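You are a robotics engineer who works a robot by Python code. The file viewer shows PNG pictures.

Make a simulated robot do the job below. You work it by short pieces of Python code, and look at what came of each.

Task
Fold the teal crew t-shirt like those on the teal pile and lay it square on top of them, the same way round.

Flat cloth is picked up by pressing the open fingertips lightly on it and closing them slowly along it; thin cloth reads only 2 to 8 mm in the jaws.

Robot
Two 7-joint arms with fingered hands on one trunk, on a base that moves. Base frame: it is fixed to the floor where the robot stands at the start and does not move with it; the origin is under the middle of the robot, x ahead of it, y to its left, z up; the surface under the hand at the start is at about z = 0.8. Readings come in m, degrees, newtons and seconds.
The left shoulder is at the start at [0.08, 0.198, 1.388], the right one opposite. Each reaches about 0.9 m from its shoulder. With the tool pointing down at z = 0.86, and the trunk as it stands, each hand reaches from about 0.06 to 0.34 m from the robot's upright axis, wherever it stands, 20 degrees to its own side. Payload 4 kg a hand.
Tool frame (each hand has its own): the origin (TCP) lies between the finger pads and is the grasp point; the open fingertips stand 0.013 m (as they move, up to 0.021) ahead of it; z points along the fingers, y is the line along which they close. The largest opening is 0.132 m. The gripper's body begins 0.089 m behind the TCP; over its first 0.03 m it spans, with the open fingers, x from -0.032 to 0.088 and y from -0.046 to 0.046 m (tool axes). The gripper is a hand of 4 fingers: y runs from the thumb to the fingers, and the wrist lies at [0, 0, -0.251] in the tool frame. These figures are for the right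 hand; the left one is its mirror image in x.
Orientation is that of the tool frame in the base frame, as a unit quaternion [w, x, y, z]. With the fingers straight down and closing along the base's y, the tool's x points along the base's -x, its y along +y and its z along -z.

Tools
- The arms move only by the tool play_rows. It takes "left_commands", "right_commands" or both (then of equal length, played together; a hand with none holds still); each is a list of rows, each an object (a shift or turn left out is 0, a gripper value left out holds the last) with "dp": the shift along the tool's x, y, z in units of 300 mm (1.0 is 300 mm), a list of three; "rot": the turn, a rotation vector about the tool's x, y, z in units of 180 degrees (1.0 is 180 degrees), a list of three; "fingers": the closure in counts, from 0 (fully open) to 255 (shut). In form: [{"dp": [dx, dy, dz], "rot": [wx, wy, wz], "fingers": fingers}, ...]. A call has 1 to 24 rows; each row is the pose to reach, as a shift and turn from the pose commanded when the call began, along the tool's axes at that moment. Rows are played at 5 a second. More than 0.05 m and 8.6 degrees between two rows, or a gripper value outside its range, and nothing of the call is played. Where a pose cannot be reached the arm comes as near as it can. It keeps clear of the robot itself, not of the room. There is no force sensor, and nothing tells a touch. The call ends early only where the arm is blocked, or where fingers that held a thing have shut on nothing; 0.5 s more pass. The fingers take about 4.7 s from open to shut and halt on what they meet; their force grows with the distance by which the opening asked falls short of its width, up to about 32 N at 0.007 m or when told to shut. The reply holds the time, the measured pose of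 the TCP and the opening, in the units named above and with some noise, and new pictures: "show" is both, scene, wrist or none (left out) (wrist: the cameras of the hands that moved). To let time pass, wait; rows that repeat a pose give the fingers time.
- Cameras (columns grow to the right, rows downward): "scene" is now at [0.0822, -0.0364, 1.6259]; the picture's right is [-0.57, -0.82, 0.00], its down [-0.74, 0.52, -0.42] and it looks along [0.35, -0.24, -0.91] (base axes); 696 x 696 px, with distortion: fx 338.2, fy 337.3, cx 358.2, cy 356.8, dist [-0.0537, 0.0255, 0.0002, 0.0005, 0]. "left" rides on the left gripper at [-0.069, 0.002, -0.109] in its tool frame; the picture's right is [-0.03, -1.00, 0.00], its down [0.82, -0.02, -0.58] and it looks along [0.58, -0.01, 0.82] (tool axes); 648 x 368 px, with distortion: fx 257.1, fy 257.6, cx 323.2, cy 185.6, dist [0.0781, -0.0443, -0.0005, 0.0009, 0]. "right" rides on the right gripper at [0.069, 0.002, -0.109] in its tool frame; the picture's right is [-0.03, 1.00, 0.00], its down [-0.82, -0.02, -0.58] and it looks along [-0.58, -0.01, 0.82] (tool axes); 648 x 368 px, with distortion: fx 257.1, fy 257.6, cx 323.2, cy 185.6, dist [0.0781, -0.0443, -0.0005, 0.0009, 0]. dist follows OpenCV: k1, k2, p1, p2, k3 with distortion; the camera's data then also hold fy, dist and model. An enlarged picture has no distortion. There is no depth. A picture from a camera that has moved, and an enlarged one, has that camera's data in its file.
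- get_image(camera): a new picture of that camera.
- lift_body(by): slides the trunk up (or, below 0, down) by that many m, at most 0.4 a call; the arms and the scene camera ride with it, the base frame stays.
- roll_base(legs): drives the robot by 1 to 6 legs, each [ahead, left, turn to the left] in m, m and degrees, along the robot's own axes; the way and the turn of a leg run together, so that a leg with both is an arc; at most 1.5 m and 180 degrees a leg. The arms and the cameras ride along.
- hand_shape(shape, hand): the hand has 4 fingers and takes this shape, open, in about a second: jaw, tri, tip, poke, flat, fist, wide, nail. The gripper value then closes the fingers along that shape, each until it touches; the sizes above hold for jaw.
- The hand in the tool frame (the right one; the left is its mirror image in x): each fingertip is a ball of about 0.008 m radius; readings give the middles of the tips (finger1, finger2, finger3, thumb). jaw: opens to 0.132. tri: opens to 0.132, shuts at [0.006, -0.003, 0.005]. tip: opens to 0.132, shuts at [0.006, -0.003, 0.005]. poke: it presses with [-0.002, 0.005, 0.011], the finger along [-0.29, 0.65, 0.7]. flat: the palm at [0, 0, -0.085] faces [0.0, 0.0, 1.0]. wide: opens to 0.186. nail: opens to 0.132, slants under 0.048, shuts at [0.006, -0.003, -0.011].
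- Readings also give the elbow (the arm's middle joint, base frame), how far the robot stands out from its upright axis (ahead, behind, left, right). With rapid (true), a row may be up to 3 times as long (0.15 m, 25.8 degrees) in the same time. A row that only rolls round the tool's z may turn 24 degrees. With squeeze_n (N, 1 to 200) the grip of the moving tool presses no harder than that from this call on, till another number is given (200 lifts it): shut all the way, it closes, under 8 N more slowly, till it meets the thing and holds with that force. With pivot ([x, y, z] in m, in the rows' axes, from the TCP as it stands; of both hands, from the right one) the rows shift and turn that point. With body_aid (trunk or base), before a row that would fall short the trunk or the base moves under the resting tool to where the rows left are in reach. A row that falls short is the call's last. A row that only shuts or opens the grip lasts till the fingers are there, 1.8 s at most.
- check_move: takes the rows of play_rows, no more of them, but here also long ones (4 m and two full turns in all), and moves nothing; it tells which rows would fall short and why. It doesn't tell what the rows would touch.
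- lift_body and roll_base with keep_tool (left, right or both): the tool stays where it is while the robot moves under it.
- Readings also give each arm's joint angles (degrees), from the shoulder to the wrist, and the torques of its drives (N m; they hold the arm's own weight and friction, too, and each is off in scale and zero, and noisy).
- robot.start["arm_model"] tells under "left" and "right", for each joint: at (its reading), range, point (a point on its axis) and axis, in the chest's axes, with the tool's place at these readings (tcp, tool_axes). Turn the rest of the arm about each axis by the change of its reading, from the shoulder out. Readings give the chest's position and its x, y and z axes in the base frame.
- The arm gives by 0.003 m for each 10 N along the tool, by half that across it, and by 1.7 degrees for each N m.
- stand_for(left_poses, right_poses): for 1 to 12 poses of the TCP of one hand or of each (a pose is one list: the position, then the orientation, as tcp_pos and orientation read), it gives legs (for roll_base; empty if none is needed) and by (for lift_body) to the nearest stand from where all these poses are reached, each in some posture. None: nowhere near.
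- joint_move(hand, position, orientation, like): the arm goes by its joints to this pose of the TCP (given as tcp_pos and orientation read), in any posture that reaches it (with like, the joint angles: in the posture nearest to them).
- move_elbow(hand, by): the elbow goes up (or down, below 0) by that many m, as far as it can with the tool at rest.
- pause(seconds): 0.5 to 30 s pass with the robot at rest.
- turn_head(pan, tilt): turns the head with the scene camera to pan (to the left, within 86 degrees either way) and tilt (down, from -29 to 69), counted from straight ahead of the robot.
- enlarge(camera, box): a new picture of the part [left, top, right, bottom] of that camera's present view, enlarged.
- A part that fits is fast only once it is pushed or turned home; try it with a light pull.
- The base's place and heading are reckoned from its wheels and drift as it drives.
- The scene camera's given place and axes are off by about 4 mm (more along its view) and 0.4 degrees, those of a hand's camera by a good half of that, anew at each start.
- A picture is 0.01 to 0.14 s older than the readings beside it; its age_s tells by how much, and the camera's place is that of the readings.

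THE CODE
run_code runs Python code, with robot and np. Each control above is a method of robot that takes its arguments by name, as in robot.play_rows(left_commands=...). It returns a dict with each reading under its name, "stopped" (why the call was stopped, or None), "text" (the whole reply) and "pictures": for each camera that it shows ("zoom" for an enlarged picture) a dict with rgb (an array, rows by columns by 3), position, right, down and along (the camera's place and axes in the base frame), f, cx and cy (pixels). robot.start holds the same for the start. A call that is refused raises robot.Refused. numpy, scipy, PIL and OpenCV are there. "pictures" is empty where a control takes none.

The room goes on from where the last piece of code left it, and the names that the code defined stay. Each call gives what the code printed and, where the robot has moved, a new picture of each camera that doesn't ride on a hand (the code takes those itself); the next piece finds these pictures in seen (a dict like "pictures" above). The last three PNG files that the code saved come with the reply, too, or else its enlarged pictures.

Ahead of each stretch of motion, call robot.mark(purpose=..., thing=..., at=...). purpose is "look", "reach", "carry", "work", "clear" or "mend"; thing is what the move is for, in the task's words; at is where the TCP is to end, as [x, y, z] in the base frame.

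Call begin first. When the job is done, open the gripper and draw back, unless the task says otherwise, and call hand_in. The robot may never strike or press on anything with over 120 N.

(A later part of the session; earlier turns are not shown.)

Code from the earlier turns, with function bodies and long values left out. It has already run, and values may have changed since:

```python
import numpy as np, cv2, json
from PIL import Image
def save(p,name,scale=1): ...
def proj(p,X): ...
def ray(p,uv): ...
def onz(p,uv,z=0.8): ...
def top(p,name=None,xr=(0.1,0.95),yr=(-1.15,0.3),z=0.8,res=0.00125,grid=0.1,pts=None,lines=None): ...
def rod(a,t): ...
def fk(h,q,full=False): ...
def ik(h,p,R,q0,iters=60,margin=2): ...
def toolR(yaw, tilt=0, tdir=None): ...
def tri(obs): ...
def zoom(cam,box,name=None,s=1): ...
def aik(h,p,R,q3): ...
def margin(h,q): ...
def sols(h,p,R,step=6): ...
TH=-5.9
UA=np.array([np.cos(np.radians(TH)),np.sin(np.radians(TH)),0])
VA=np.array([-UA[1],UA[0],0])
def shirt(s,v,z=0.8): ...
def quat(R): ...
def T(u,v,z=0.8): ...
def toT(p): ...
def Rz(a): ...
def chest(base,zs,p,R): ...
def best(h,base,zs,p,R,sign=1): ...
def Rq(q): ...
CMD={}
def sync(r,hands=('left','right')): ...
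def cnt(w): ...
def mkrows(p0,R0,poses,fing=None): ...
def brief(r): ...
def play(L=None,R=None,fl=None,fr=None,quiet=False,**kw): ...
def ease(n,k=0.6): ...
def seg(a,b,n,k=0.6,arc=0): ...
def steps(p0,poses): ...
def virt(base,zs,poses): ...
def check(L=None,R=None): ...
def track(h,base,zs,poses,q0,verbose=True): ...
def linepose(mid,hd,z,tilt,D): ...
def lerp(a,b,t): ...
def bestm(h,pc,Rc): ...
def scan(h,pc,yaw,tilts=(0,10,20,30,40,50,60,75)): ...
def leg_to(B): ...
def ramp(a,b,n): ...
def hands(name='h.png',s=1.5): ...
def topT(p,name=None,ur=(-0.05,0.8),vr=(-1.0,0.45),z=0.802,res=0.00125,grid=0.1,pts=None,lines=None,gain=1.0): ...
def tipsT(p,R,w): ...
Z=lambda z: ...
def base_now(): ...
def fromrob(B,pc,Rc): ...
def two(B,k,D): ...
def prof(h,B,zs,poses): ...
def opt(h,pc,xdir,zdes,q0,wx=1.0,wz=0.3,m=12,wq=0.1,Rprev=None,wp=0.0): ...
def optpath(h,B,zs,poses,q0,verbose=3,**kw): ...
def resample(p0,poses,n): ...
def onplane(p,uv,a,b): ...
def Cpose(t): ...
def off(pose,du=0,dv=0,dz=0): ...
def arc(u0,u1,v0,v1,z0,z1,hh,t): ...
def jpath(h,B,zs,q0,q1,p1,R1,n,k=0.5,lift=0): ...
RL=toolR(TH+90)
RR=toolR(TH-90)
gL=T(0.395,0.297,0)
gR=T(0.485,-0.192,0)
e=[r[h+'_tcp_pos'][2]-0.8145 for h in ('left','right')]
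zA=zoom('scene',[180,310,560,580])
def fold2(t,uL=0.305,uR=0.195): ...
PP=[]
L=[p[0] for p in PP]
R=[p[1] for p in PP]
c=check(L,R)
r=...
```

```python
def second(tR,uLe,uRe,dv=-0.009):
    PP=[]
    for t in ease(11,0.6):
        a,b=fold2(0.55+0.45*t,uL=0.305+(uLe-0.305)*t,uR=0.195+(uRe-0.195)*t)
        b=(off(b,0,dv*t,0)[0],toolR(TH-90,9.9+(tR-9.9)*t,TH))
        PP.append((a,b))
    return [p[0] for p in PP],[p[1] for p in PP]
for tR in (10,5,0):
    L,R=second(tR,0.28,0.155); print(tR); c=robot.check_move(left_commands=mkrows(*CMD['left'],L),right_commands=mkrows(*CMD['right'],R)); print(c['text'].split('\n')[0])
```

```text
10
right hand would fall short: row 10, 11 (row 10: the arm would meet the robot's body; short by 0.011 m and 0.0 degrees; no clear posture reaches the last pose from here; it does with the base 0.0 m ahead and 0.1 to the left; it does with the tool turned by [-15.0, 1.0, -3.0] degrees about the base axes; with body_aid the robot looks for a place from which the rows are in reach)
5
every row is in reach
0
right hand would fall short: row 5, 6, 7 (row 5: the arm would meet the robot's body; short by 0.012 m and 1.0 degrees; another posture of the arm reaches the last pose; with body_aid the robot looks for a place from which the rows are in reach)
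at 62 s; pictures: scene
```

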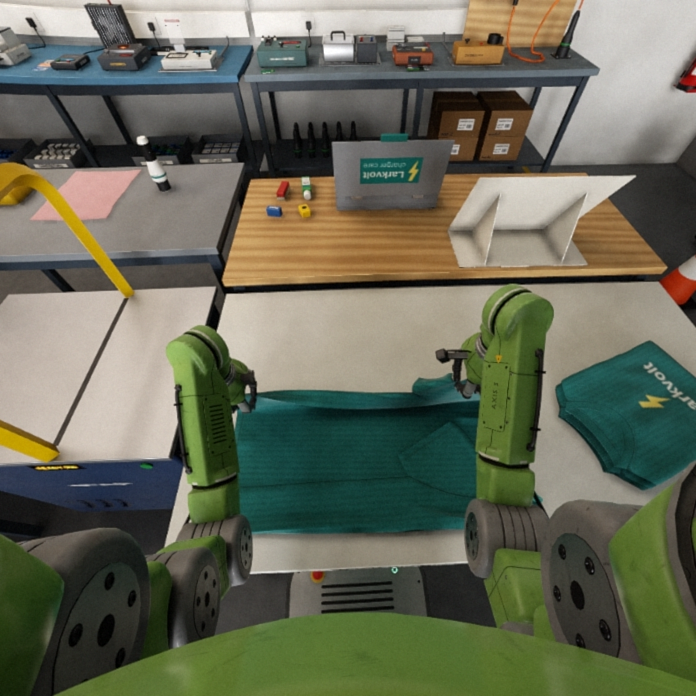

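```python
L,R=second(6,0.299,0.19)
R=[(p,rod(UA,np.radians(-6*t))@Rm) for (p,Rm),t in zip(R,ease(11,0.3))]
print(steps(CMD['left'],L),steps(CMD['right'],R)); c=check(L,R)
if c['text'].startswith('every'):
    r=play(L,R); pl,pr=hands()
    zB=zoom('scene',[180,310,560,580],'z1.png',1.5)
    topT(zB,'t2.png',ur=(-0.05,0.5),vr=(-0.5,0.45),z=0.812,res=0.0008,grid=0.05,gain=1.15)
```

```text
(np.float64(0.0067), np.float64(1.17)) (np.float64(0.0212), np.float64(0.78))
every row is in reach
left fingertips at the last pose, as now bent (base frame): [[0.611, 0.038, 0.837], [0.605, 0.003, 0.837], [0.621, 0.001, 0.842], [0.625, 0.037, 0.842]]
right fingertips at the last pose, as now bent (base frame): [[0.461, -0.444, 0.846], [0.461, -0.48, 0.848], [0.445, -0.479, 0.846], [0.447, -0.443, 0.842]]
t 65.1 stopped None base [0.1522, -0.1746, -5.7] chest z 1.3043 out [0.48, 0.28, 0.33, 0.29]
  left [0.614  0.0199 0.8417] T [0.299 0.299 0.842] err mm [ 0.2 -0.4 -0.3] deg [-0.2  0.3  0. ] w 0.012
     q [8.6, -14.2, 9.1, 121.7, 144.2, 116.8, -46.8] tau [0.47, 3.1, 8.44, 9.09, -0.02, -0.23, 0.05] elbow [0.232, 0.016, 0.971]
     tips [[-0.0175, 0.0061, 0.0016], [0.0188, 0.0068, 0.002], [0.0189, -0.0076, 0.0031], [-0.0179, -0.01, 0.0036]]
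  right [ 0.4539 -0.461   0.8478] T [ 0.189 -0.196  0.848] err mm [-0.6 -0.1 -0.2] deg [0.  0.1 0.1] w 0.015
     q [8.8, -38.2, 38.0, 114.4, 123.0, 137.1, 117.2] tau [1.43, 2.48, 11.97, 5.81, -0.06, -0.21, -0.06] elbow [0.146, -0.359, 1.004]
     tips [[0.0174, 0.0044, 0.0009], [-0.018, 0.0082, 0.0019], [-0.0175, -0.0073, 0.002], [0.0181, -0.01, 0.0018]]
at 66 s; pictures: scene, h.png, z1.png, t2.png
```

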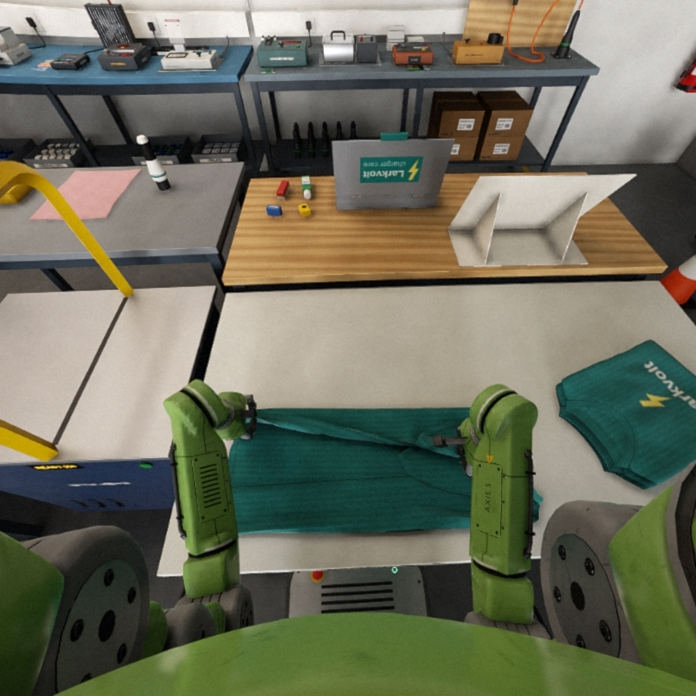

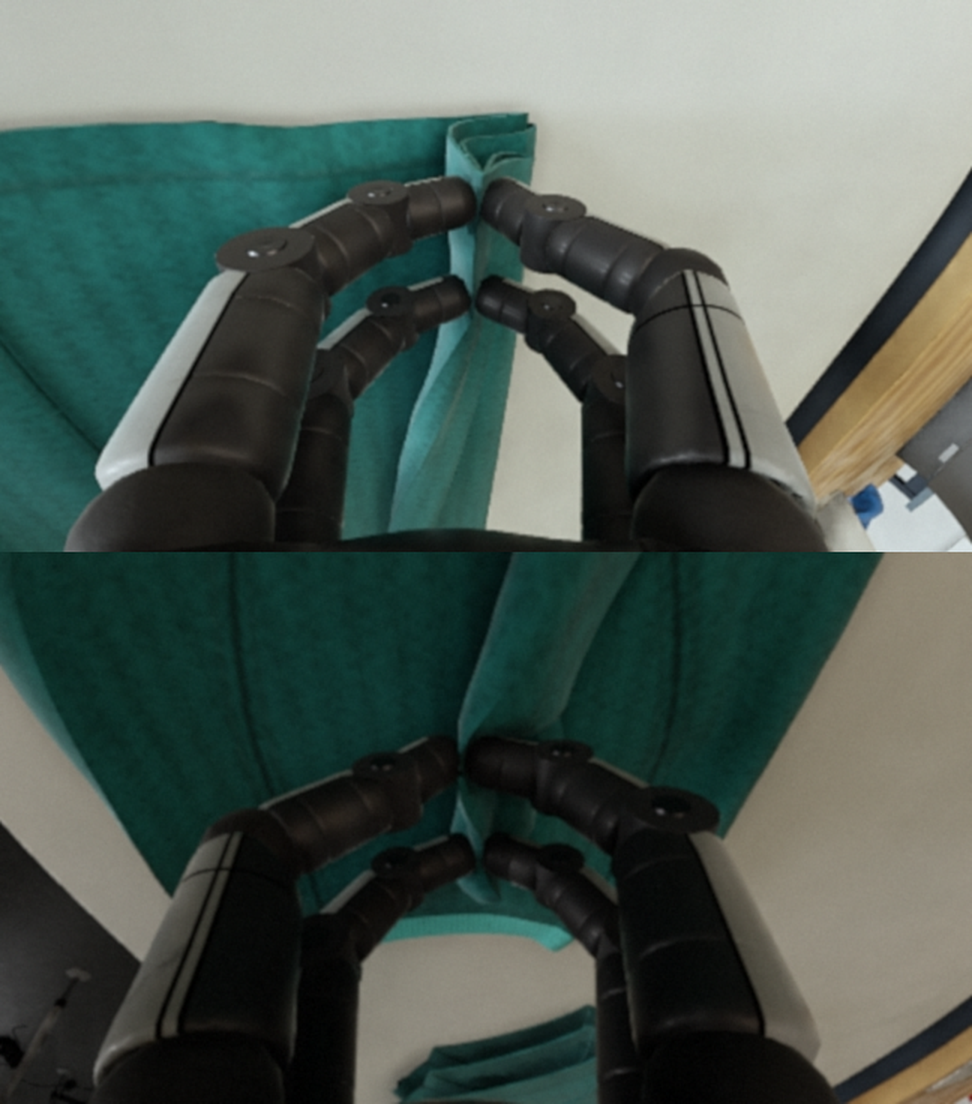

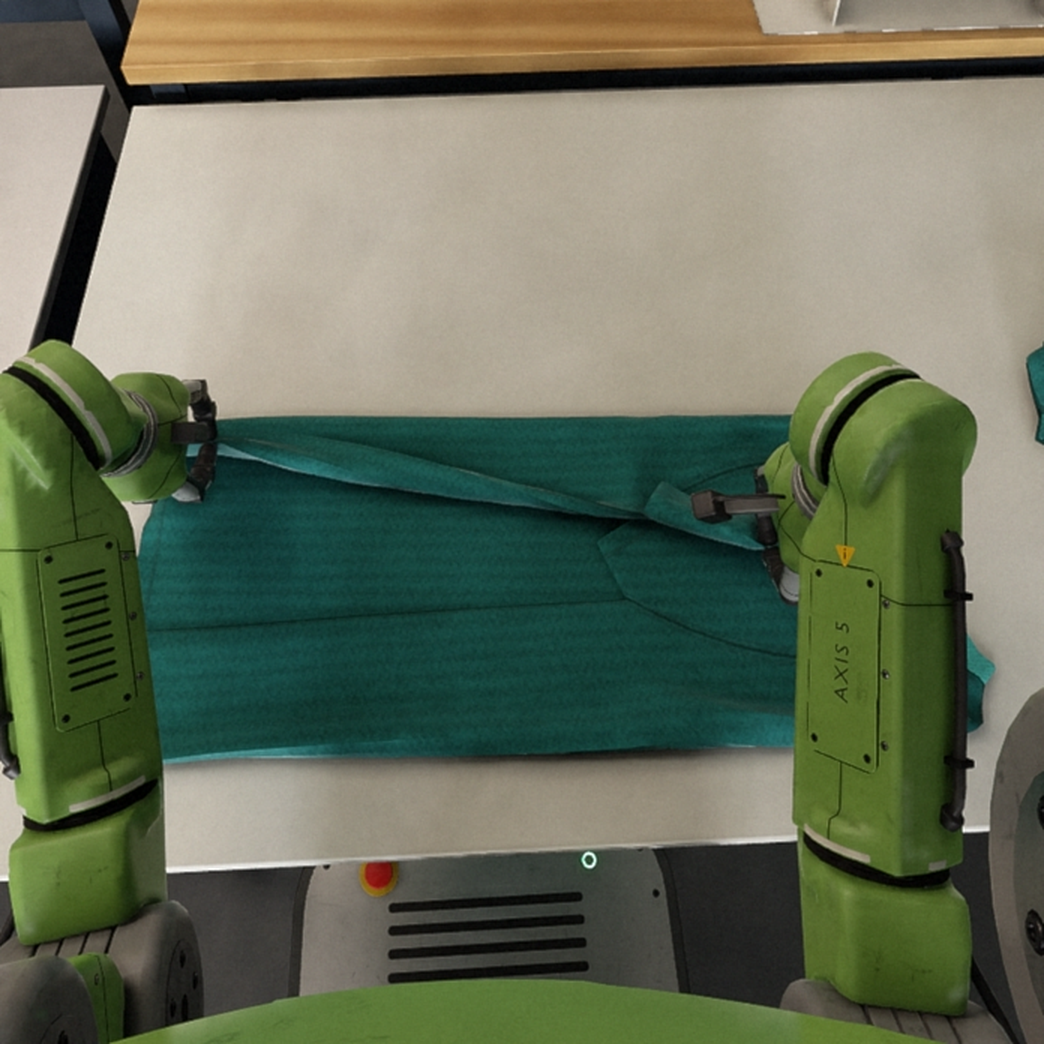

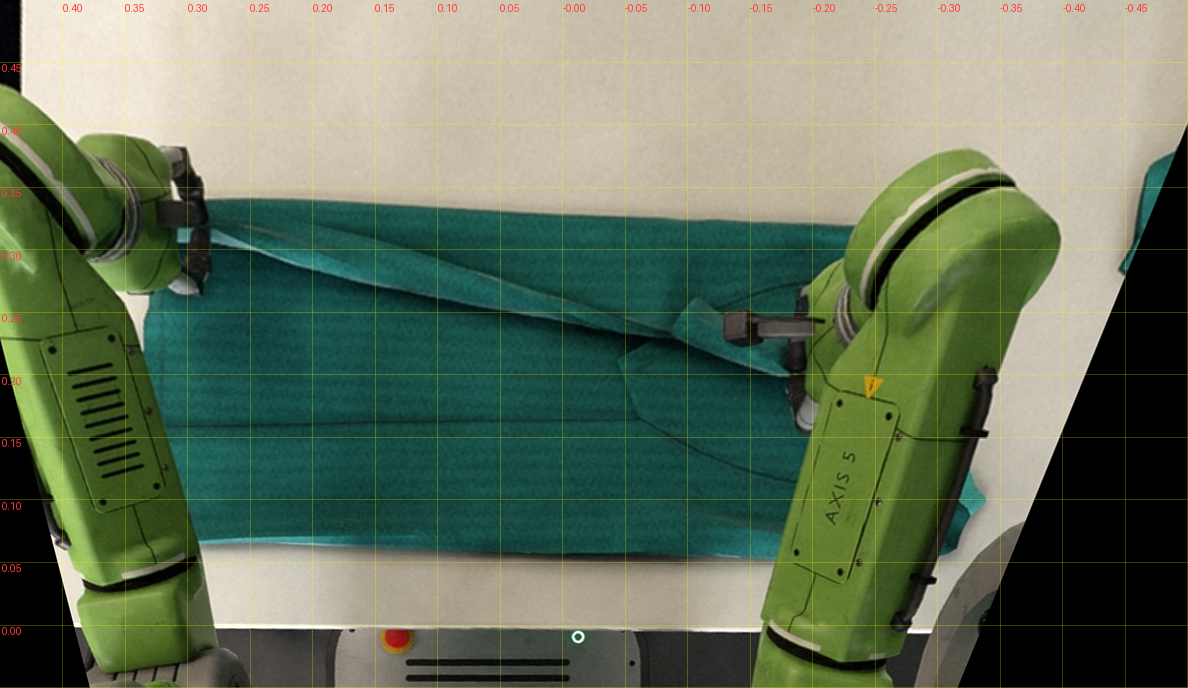

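```python
l,r_=CMD['left'],CMD['right']
ofs=[(-0.004,0.001),(-0.008,0.002),(-0.011,0.003),(-0.013,0.005),(-0.015,0.008),(-0.016,0.012),(-0.017,0.018),(-0.017,0.03),(-0.015,0.048),(-0.01,0.068),(-0.005,0.082)]
L=[off(l,a,0,b_) for a,b_ in ofs]; R=[(off(r_,0.5*a+0.25*max(0,b_-0.018),0,b_*0.85)[0],rod(VA,np.radians(-8*max(0,b_-0.018)/0.064))@r_[1]) for a,b_ in ofs]
f=[255]+[cnt(w) for w in (0.017,0.023,0.029,0.035,0.041,0.047,0.05,0.05,0.05,0.05)]
c=check(L,R)
if c['text'].startswith('every'):
    robot.mark(purpose='clear',thing='teal crew t-shirt',at=[float(x) for x in R[-1][0]])
    r=play(L,R,f,f); pl,pr=hands()
    zB=zoom('scene',[180,310,560,580],'z1.png',1.5)
    topT(zB,'t2.png',ur=(-0.05,0.5),vr=(-0.5,0.45),z=0.812,res=0.0008,grid=0.05,gain=1.15)
```

```text
every row is in reach
left fingertips at the last pose, as now bent (base frame): [[0.606, 0.039, 0.919], [0.602, 0.003, 0.919], [0.616, 0.002, 0.924], [0.621, 0.038, 0.924]]
right fingertips at the last pose, as now bent (base frame): [[0.474, -0.445, 0.916], [0.474, -0.481, 0.919], [0.459, -0.48, 0.915], [0.46, -0.444, 0.911]]
t 69.5 stopped None base [0.1522, -0.1746, -5.7] chest z 1.3035 out [0.48, 0.28, 0.33, 0.29]
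  left [0.6088 0.0203 0.9238] T [0.294 0.299 0.924] err mm [-0.  -0.5 -0.2] deg [-0.2  0.3  0.2] w 0.0492
     q [8.7, -15.6, 23.1, 124.5, 127.3, 143.1, -63.2] tau [0.43, 3.57, 9.33, 7.67, 0.11, -0.08, 0.01] elbow [0.265, 0.018, 0.98]
     tips [[-0.0182, 0.0337, 0.0064], [0.0182, 0.0327, 0.0052], [0.0175, -0.0332, 0.0047], [-0.0176, -0.0328, 0.0047]]
  right [ 0.4681 -0.4631  0.917 ] T [ 0.204 -0.197  0.917] err mm [ 0.2 -0.8 -0.7] deg [0.1 0.1 0.2] w 0.05
     q [10.0, -38.9, 41.6, 123.9, 117.7, 146.2, 109.5] tau [0.41, 2.56, 11.7, 5.1, -0.06, -0.1, -0.05] elbow [0.154, -0.359, 1.007]
     tips [[0.0178, 0.0329, 0.0047], [-0.0183, 0.0326, 0.0063], [-0.0168, -0.0335, 0.0053], [0.0176, -0.0335, 0.0052]]
at 70 s; pictures: scene, h.png, z1.png, t2.png
```

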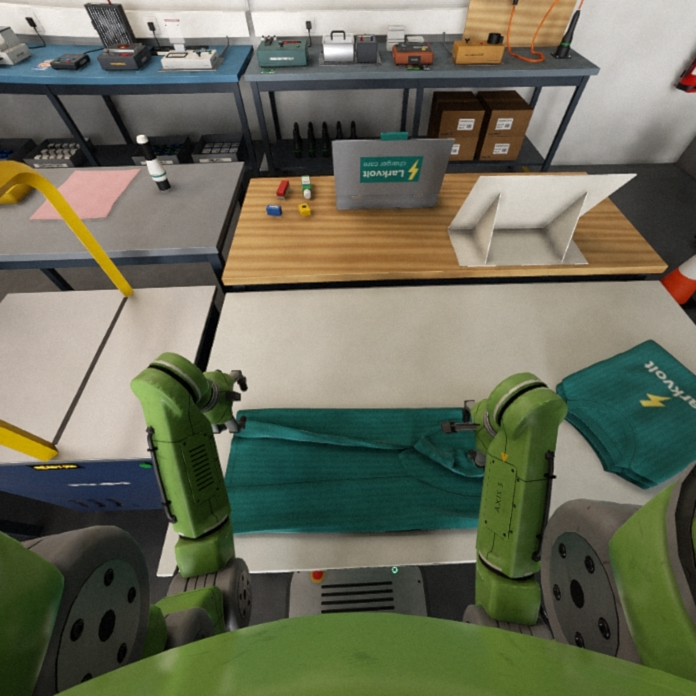

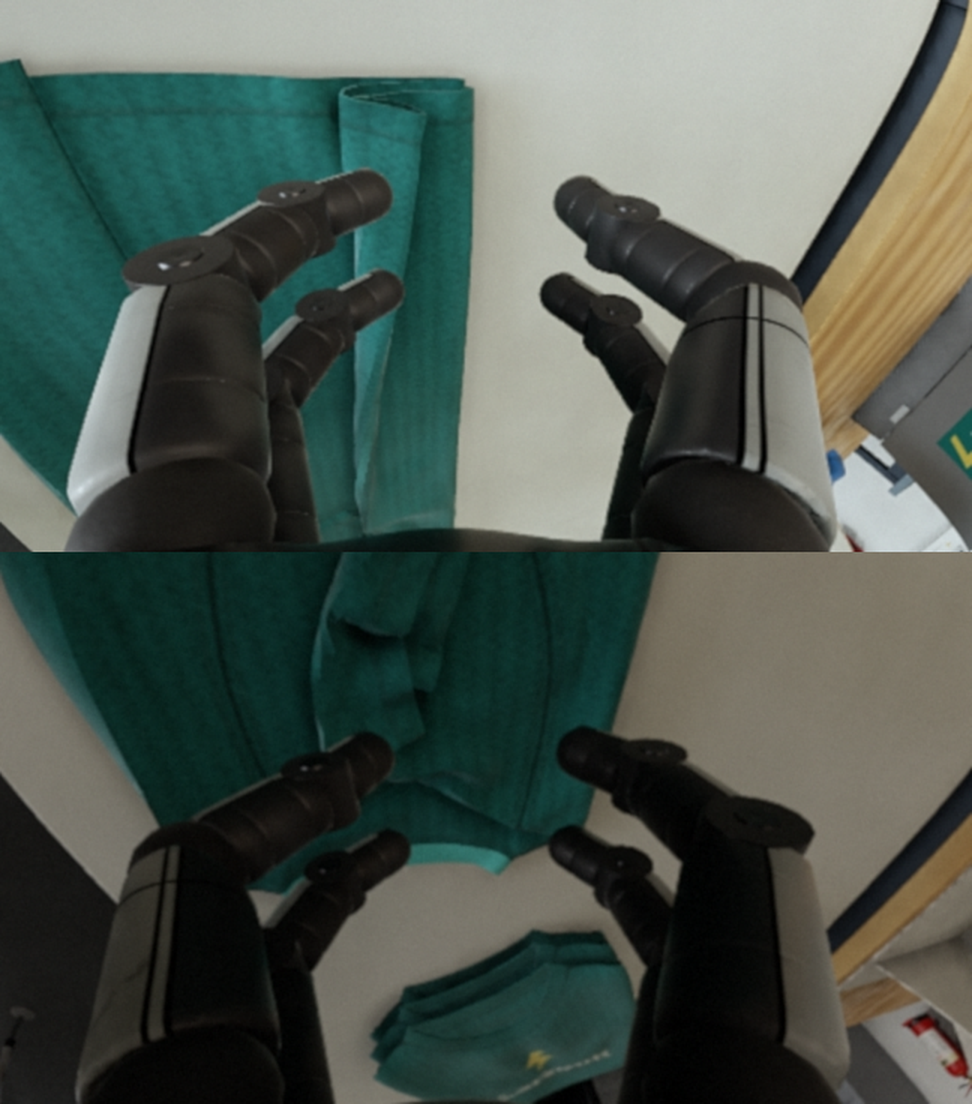

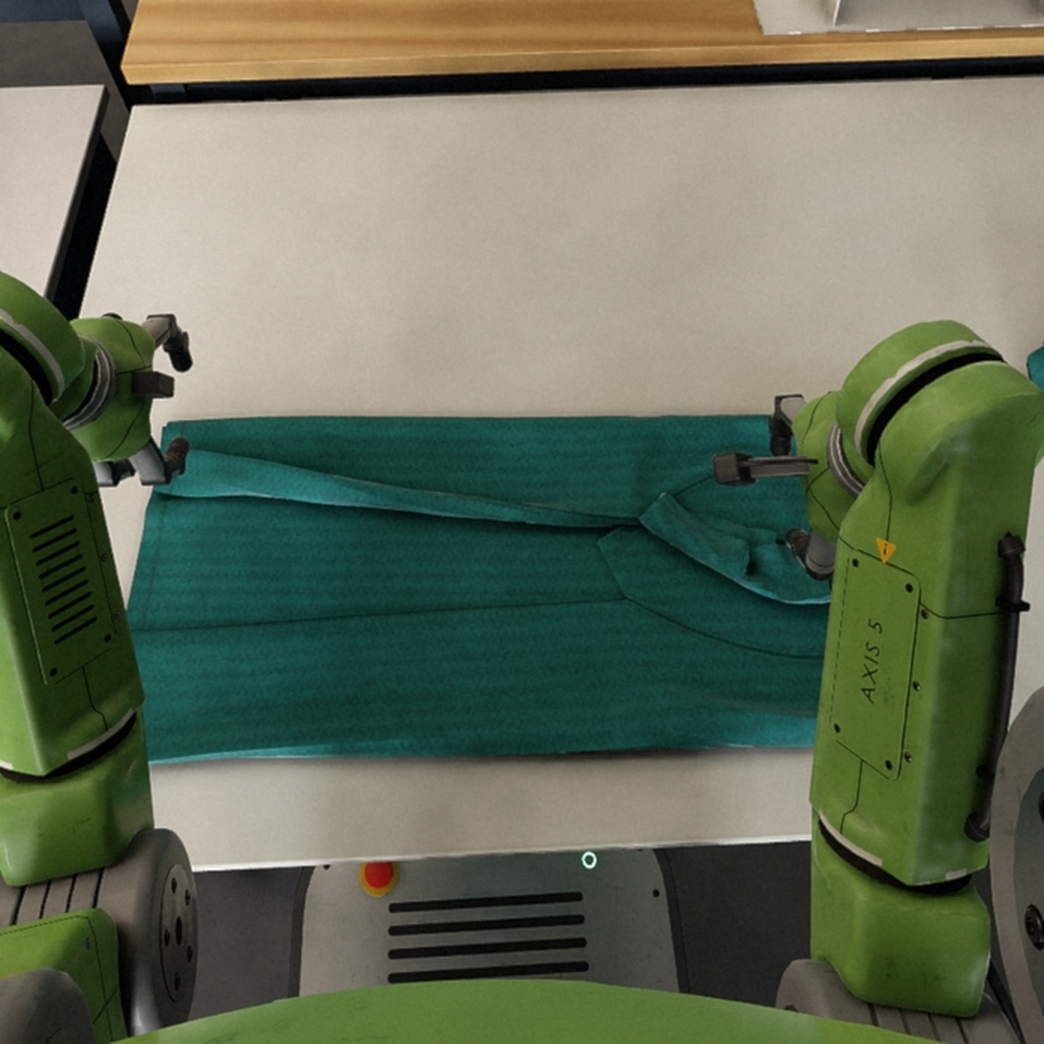

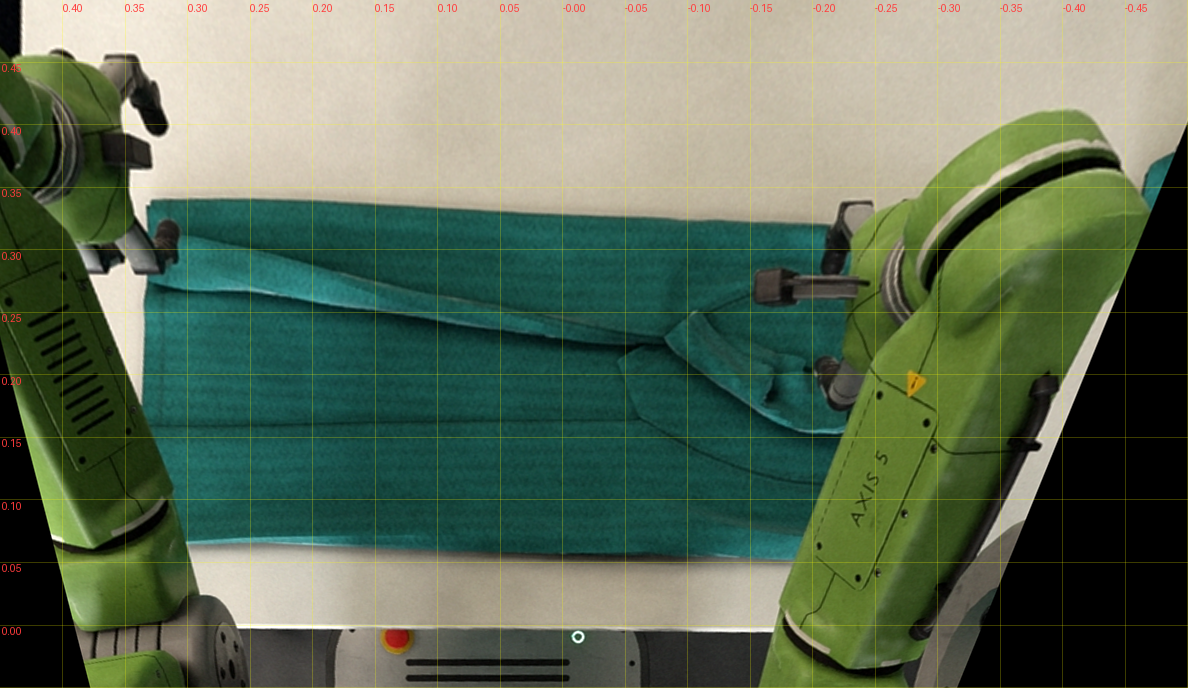

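```python
ZL=zoom('left',[190,20,350,112],'z1.png',1.6)
ZR=zoom('right',[150,0,420,215]); 
Image.fromarray(np.clip(ZR['rgb'].astype(float)*2.2,0,255).astype(np.uint8)).resize((1037,595),Image.LANCZOS).save('z2.png')
ZS=zoom('scene',[215,390,335,510],'z3.png',1.3)
```

```text
at 70 s; pictures: z1.png, z2.png, z3.png
```

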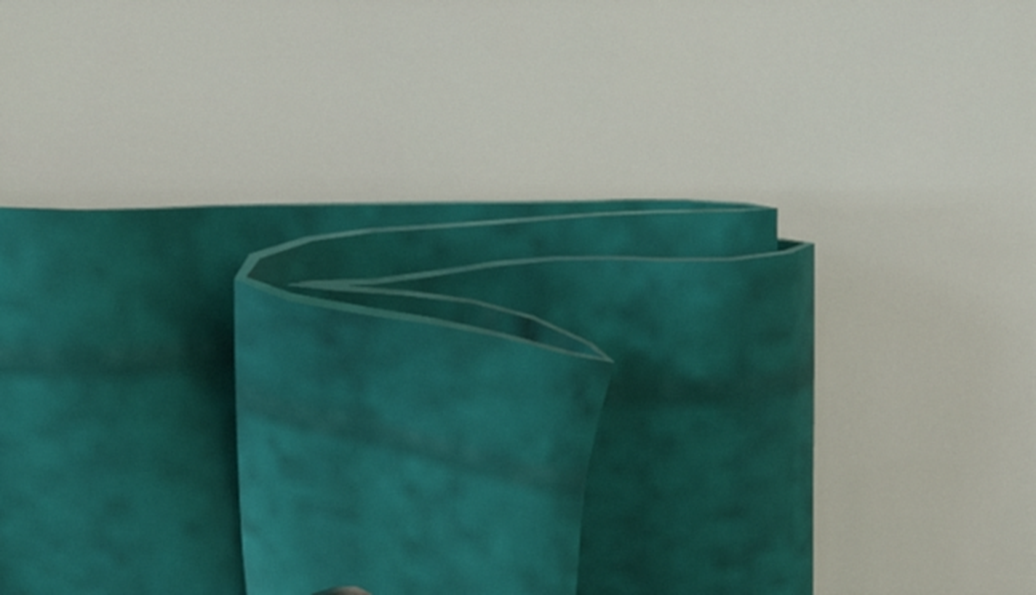

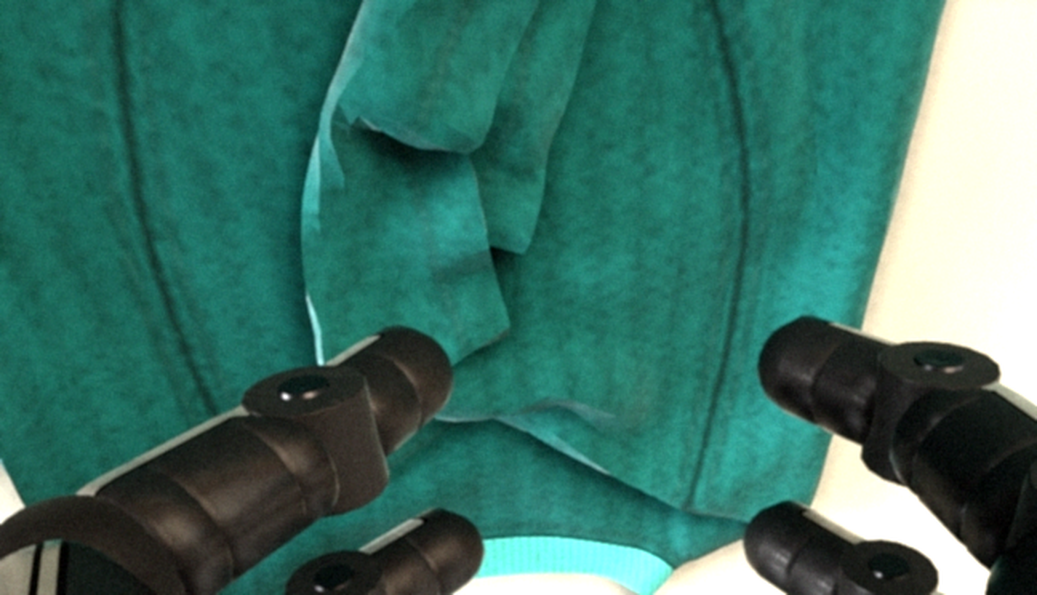

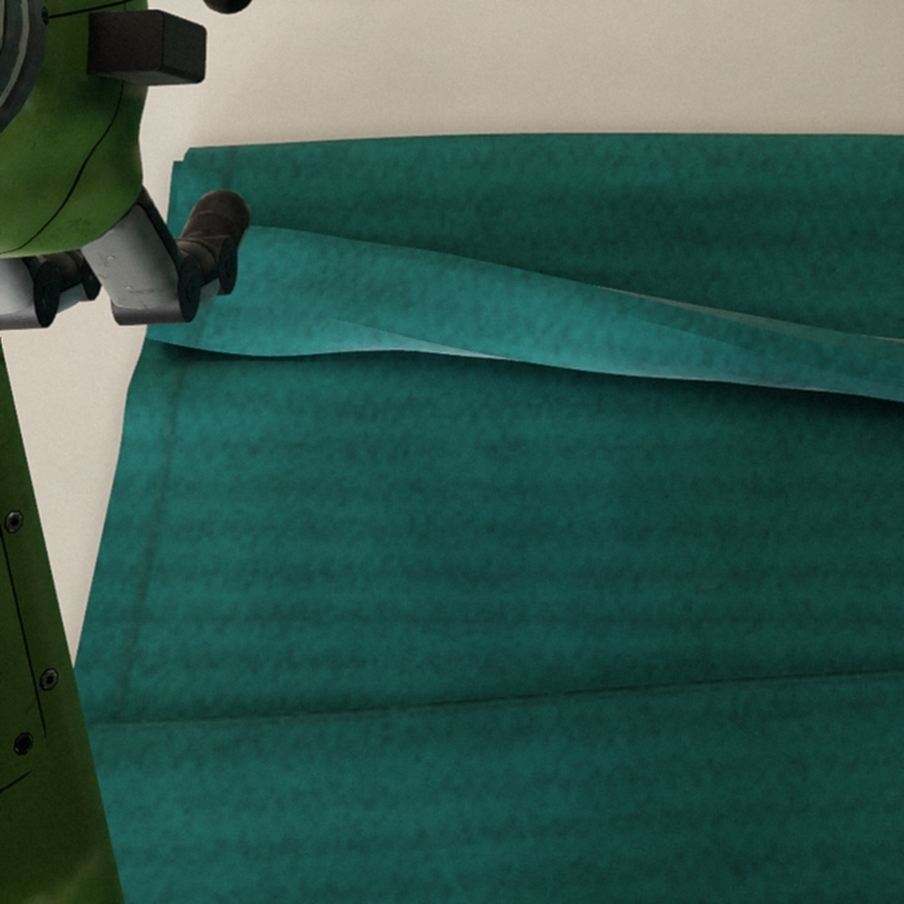

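```python
X,e=tri([(ZL,(814/1.6,243/1.6)),(ZS,(189/1.3,148/1.3))]); print('outer crease',toT(X),e)
X,e=tri([(ZL,(777/1.6,209/1.6)),(ZS,(174/1.3,162/1.3))]); print('inner crease',toT(X),e)
X,e=tri([(ZL,(236/1.6,279/1.6)),(ZS,(147/1.3,338/1.3))]); print('apex',toT(X),e)
for v in (0.328,0.332):
    print(v,toT(onplane(ZL,np.array([(612,361),(236,279),(560,257),(500,218),(500,201),(100,210)])/1.6,T(0,v),T(1,v))))
ZS2=zoom('scene',[385,400,495,510],'z3.png',1.3)
a=topT(ZS2,None,(0.1,0.35),(-0.33,-0.05),z=0.82,res=0.0005,grid=0.05,gain=1.4)
b=topT(ZR,None,(0.1,0.35),(-0.33,-0.05),z=0.82,res=0.0005,grid=0.05,gain=2.2)
Image.fromarray(np.hstack([np.array(a),np.array(b)])).save('t1.png')
```

```text
outer crease [0.3362 0.329  0.8117] [0.0039, 0.0039]
inner crease [0.331  0.333  0.8126] [0.0038, 0.0038]
apex [0.2669 0.3292 0.8236] [0.0036, 0.0036]
0.328 [[0.2957 0.328  0.8536]
 [0.2649 0.328  0.8061]
 [0.303  0.328  0.8016]
 [0.3016 0.328  0.7735]
 [0.3044 0.328  0.7601]
 [0.2521 0.328  0.7571]]
0.332 [[0.2914 0.332  0.8705]
 [0.2637 0.332  0.8277]
 [0.298  0.332  0.8236]
 [0.2968 0.332  0.7983]
 [0.2993 0.332  0.7863]
 [0.2522 0.332  0.7835]]
at 70 s; pictures: z3.png, t1.png
```

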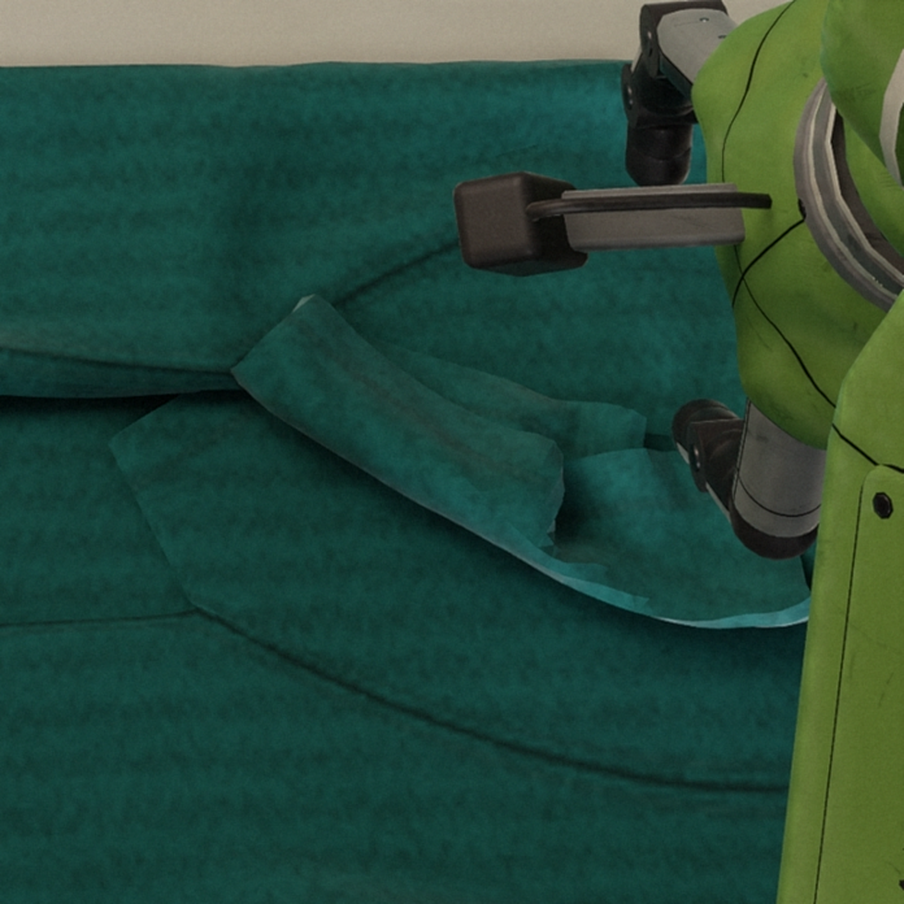

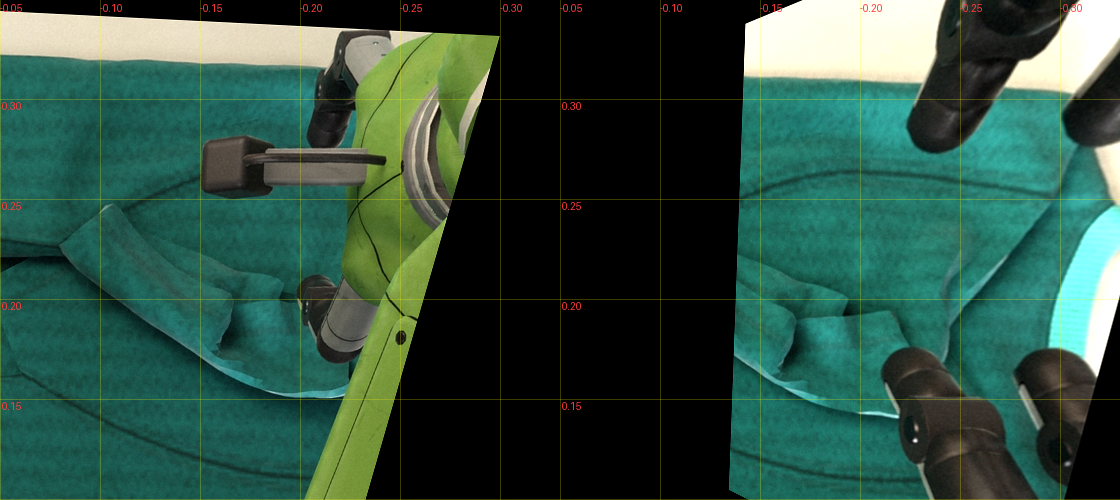

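```python
def tip_pose(u,v,zb,Rm,side,w=0.05):
    """TCP pose that puts the middle of one fingertip pair (side=+1/-1 along tool y) at (u,v), ball bottom at zb"""
    return (T(u,v,zb+0.008)-Rm@np.array([0,side*(w/2+0.008),0.005]),Rm)
def chain(p0,keys,ns,k=0.4):
    out=[]; a=p0
    for b,n in zip(keys,ns): out+=seg(a,b,n,k); a=b
    return out
RLs=toolR(TH+90,-10,TH)
for yawR,lat in [(-15,0),(-20,-5),(-25,-8)]:
    RRs=rod(UA,np.radians(lat))@toolR(TH-90+yawR,-10,TH+yawR)
    print('far side L',np.sign(RLs[:,1]@UA),'R',np.sign(RRs[:,1]@UA))
    L=chain(CMD['left'],[tip_pose(0.324,0.275,0.835,RLs,-1),tip_pose(0.316,0.275,0.8145,RLs,-1),tip_pose(0.228,0.268,0.8125,RLs,-1)],[6,2,10])
    R=chain(CMD['right'],[tip_pose(0.235,-0.193,0.84,RRs,1),tip_pose(0.225,-0.19,0.819,RRs,1),tip_pose(0.108,-0.155,0.817,RRs,1)],[6,2,10])
    print(yawR,lat,steps(CMD['left'],L),steps(CMD['right'],R)); c=check(L,R)
```

```text
far side L -1.0 R 1.0
-15 0 (np.float64(0.0146), np.float64(6.28)) (np.float64(0.0146), np.float64(5.71))
right hand would fall short: row 10, 11, 12, 13, 14, 15, 16, 17, 18 (row 10: the arm would meet the robot's body; short by 0.011 m and 0.0 degrees; the last pose is in reach with the trunk moved by 0.05 m; with body_aid the robot looks for a place from which the rows are in reach)
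left fingertips at the last pose, as now bent (base frame): [[0.477, 0.021, 0.831], [0.474, -0.015, 0.832], [0.538, -0.021, 0.82], [0.542, 0.014, 0.82]]
right fingertips at the last pose, as now bent (base frame): [[0.384, -0.395, 0.824], [0.371, -0.429, 0.823], [0.31, -0.406, 0.836], [0.323, -0.372, 0.836]]
far side L -1.0 R 1.0
-20 -5 (np.float64(0.0146), np.float64(6.28)) (np.float64(0.0146), np.float64(6.03))
every row is in reach
left fingertips at the last pose, as now bent (base frame): [[0.477, 0.021, 0.831], [0.474, -0.015, 0.832], [0.538, -0.021, 0.82], [0.542, 0.014, 0.82]]
right fingertips at the last pose, as now bent (base frame): [[0.385, -0.396, 0.823], [0.369, -0.428, 0.825], [0.311, -0.399, 0.835], [0.326, -0.367, 0.832]]
far side L -1.0 R 1.0
-25 -8 (np.float64(0.0146), np.float64(6.28)) (np.float64(0.0146), np.float64(6.6))
every row is in reach
left fingertips at the last pose, as now bent (base frame): [[0.477, 0.021, 0.831], [0.474, -0.015, 0.832], [0.538, -0.021, 0.82], [0.542, 0.014, 0.82]]
right fingertips at the last pose, as now bent (base frame): [[0.386, -0.397, 0.822], [0.368, -0.428, 0.826], [0.312, -0.393, 0.834], [0.331, -0.362, 0.83]]
at 70 s; pictures: scene
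```

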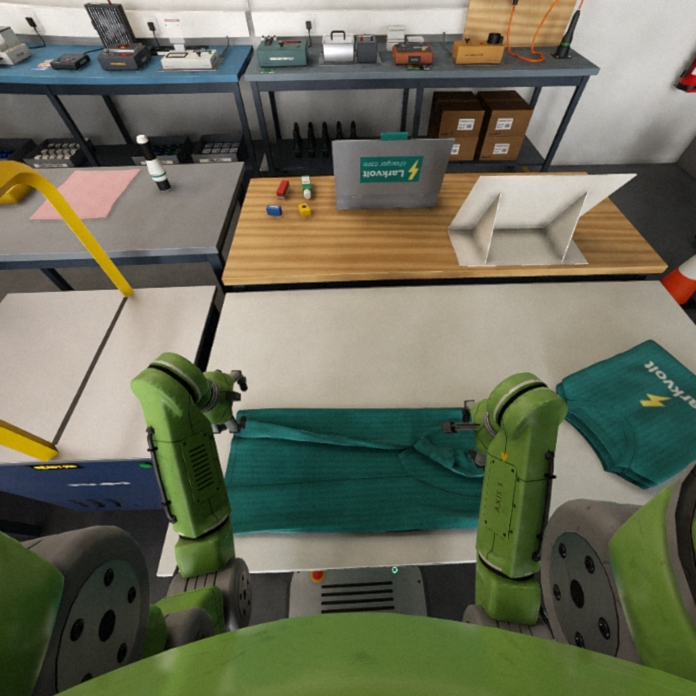

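```python
RRs=rod(UA,np.radians(-5))@toolR(TH-110,-10,TH-20)
L=chain(CMD['left'],[tip_pose(0.324,0.275,0.835,RLs,-1),tip_pose(0.316,0.275,0.8145,RLs,-1),tip_pose(0.228,0.268,0.8125,RLs,-1)],[6,2,10])
R=chain(CMD['right'],[tip_pose(0.235,-0.193,0.84,RRs,1),tip_pose(0.225,-0.19,0.818,RRs,1),tip_pose(0.108,-0.155,0.816,RRs,1)],[6,2,10])
robot.mark(purpose='work',thing='teal crew t-shirt: stroke the turned-back edge and cuff flat',at=[float(x) for x in R[-1][0]])
r=play(L[:13],R[:13]); pl,pr=hands()
zB=zoom('scene',[180,310,560,580],'z1.png',1.5)
```

```text
t 72.7 stopped None base [0.1522, -0.1746, -5.7] chest z 1.3081 out [0.48, 0.28, 0.3, 0.28]
  left [ 0.5525 -0.0013  0.8323] T [0.24  0.271 0.832] err mm [-0.1 -0.2  0.1] deg [ 0.2 -0.1  0.3] w 0.0492
     q [2.0, -29.5, 62.0, 71.7, 116.4, 151.6, -65.1] tau [0.8, 4.18, 12.16, 8.26, -0.02, 0.11, 0.01] elbow [0.29, 0.014, 1.04]
     tips [[-0.0182, 0.0337, 0.0064], [0.0182, 0.0327, 0.0052], [0.0175, -0.0332, 0.0047], [-0.0176, -0.0328, 0.0047]]
  right [ 0.4054 -0.4211  0.8341] T [ 0.137 -0.161  0.834] err mm [ 0.2 -0.7 -0.6] deg [-0.2 -0.1  0. ] w 0.05
     q [4.4, -41.3, 45.0, 105.4, 102.8, 164.2, 120.6] tau [0.37, 2.33, 12.53, 5.32, -0.08, 0.08, -0.09] elbow [0.15, -0.365, 1.017]
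     tips [[0.0178, 0.0329, 0.0047], [-0.0183, 0.0326, 0.0063], [-0.0168, -0.0335, 0.0053], [0.0176, -0.0335, 0.0052]]
at 73 s; pictures: scene, h.png, z1.png
```

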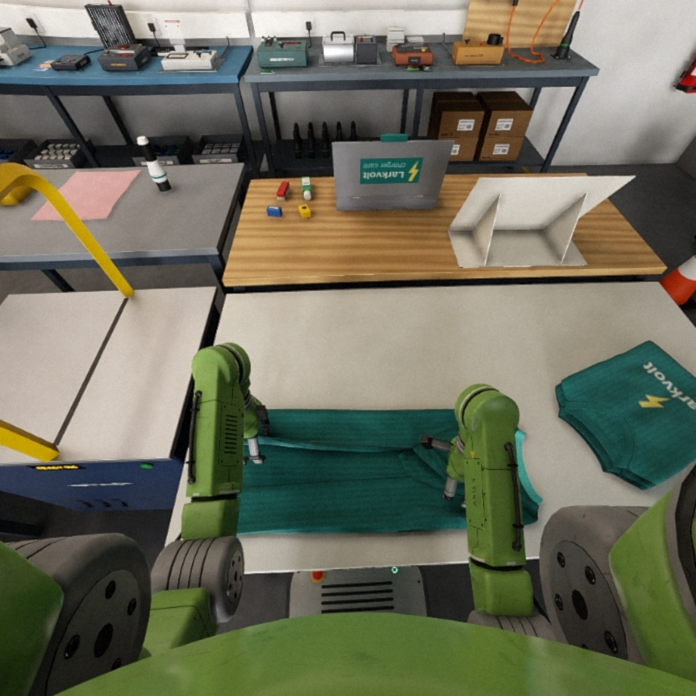

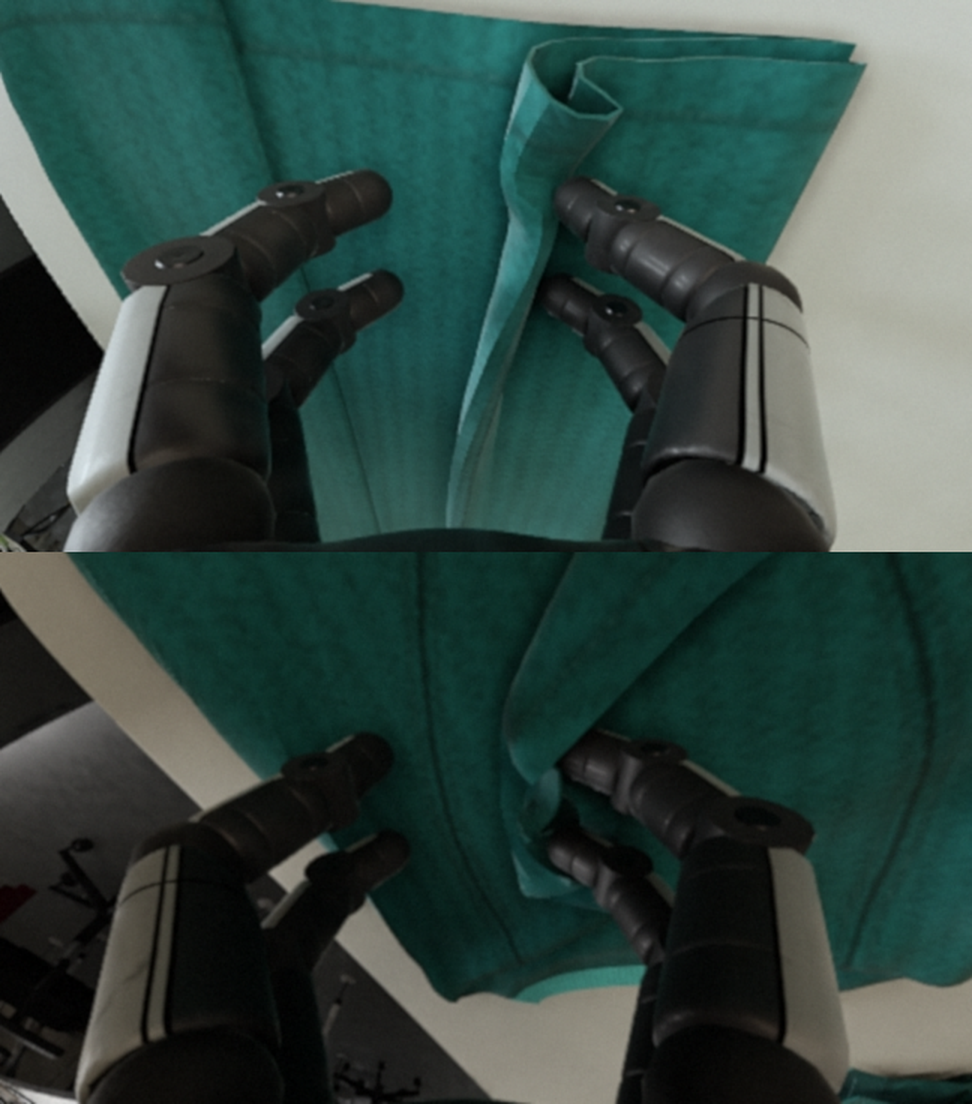

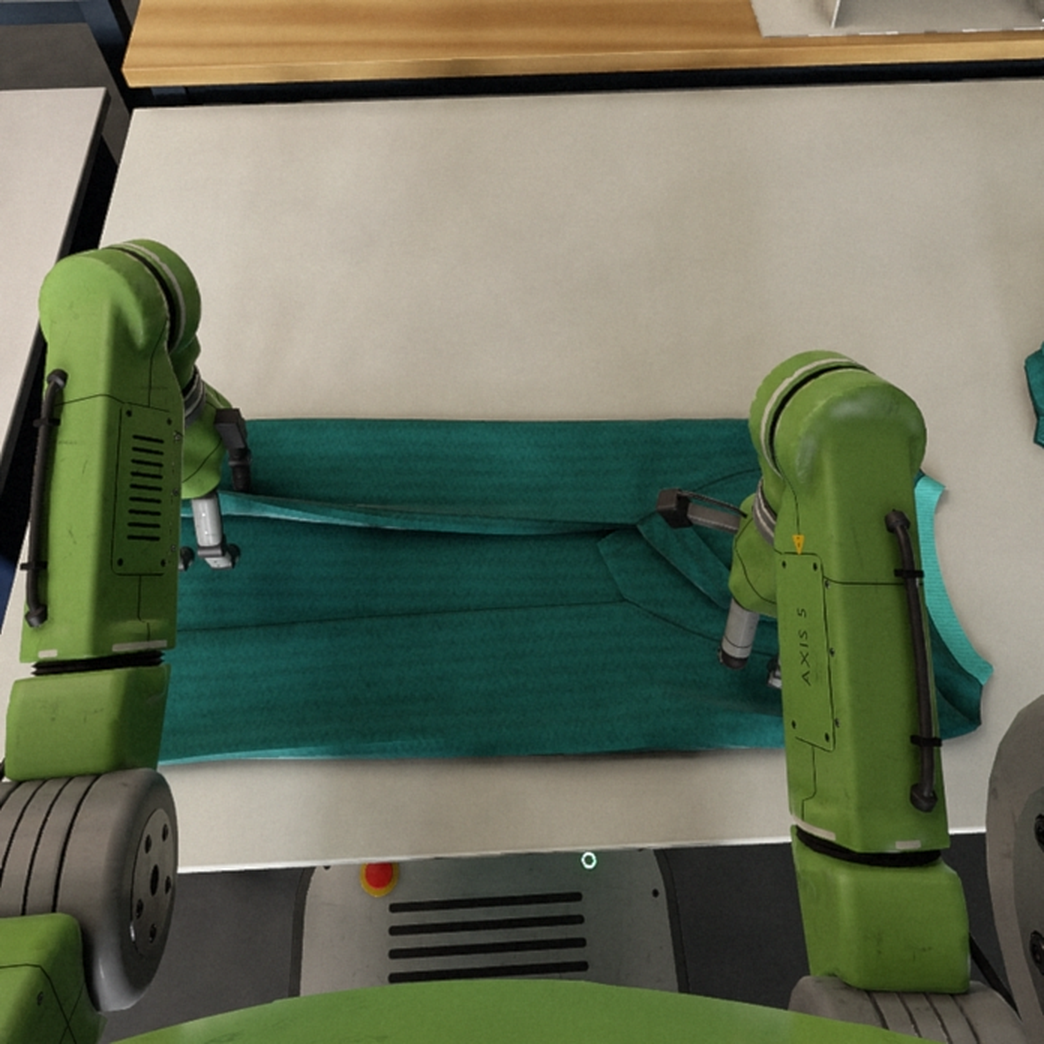

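```python
L2=[off(p,0,0,0.001*(i+1)) for i,p in enumerate(L[13:])]; R2=[off(p,0,0,0.001*(i+1)) for i,p in enumerate(R[13:])]
r=play(L2,R2); pl,pr=hands()
zB=zoom('scene',[180,310,560,580],'z1.png',1.5)
```

```text
t 74.9 stopped None base [0.1522, -0.1746, -5.7] chest z 1.312 out [0.44, 0.28, 0.3, 0.28]
  left [ 0.5088 -0.0006  0.8359] T [0.197 0.267 0.836] err mm [ 0.3 -0.6 -0.3] deg [ 0.2 -0.1  0.3] w 0.0492
     q [1.5, -40.3, 65.1, 78.8, 117.9, 150.0, -63.3] tau [0.42, 2.92, 11.38, 8.07, 0.09, 0.05, 0.06] elbow [0.247, 0.017, 1.047]
     tips [[-0.0182, 0.0337, 0.0064], [0.0182, 0.0327, 0.0052], [0.0175, -0.0332, 0.0047], [-0.0176, -0.0328, 0.0047]]
  right [ 0.3485 -0.3984  0.8387] T [ 0.078 -0.145  0.839] err mm [-0.3 -1.4  0. ] deg [-0.2 -0.1  0. ] w 0.05
     q [0.4, -48.5, 36.9, 119.2, 108.1, 159.3, 129.5] tau [0.84, -0.06, 9.73, 5.46, 0.02, 0.0, -0.05] elbow [0.089, -0.363, 1.029]
     tips [[0.0178, 0.0329, 0.0047], [-0.0183, 0.0326, 0.0063], [-0.0168, -0.0335, 0.0053], [0.0176, -0.0335, 0.0052]]
at 75 s; pictures: scene, h.png, z1.png
```

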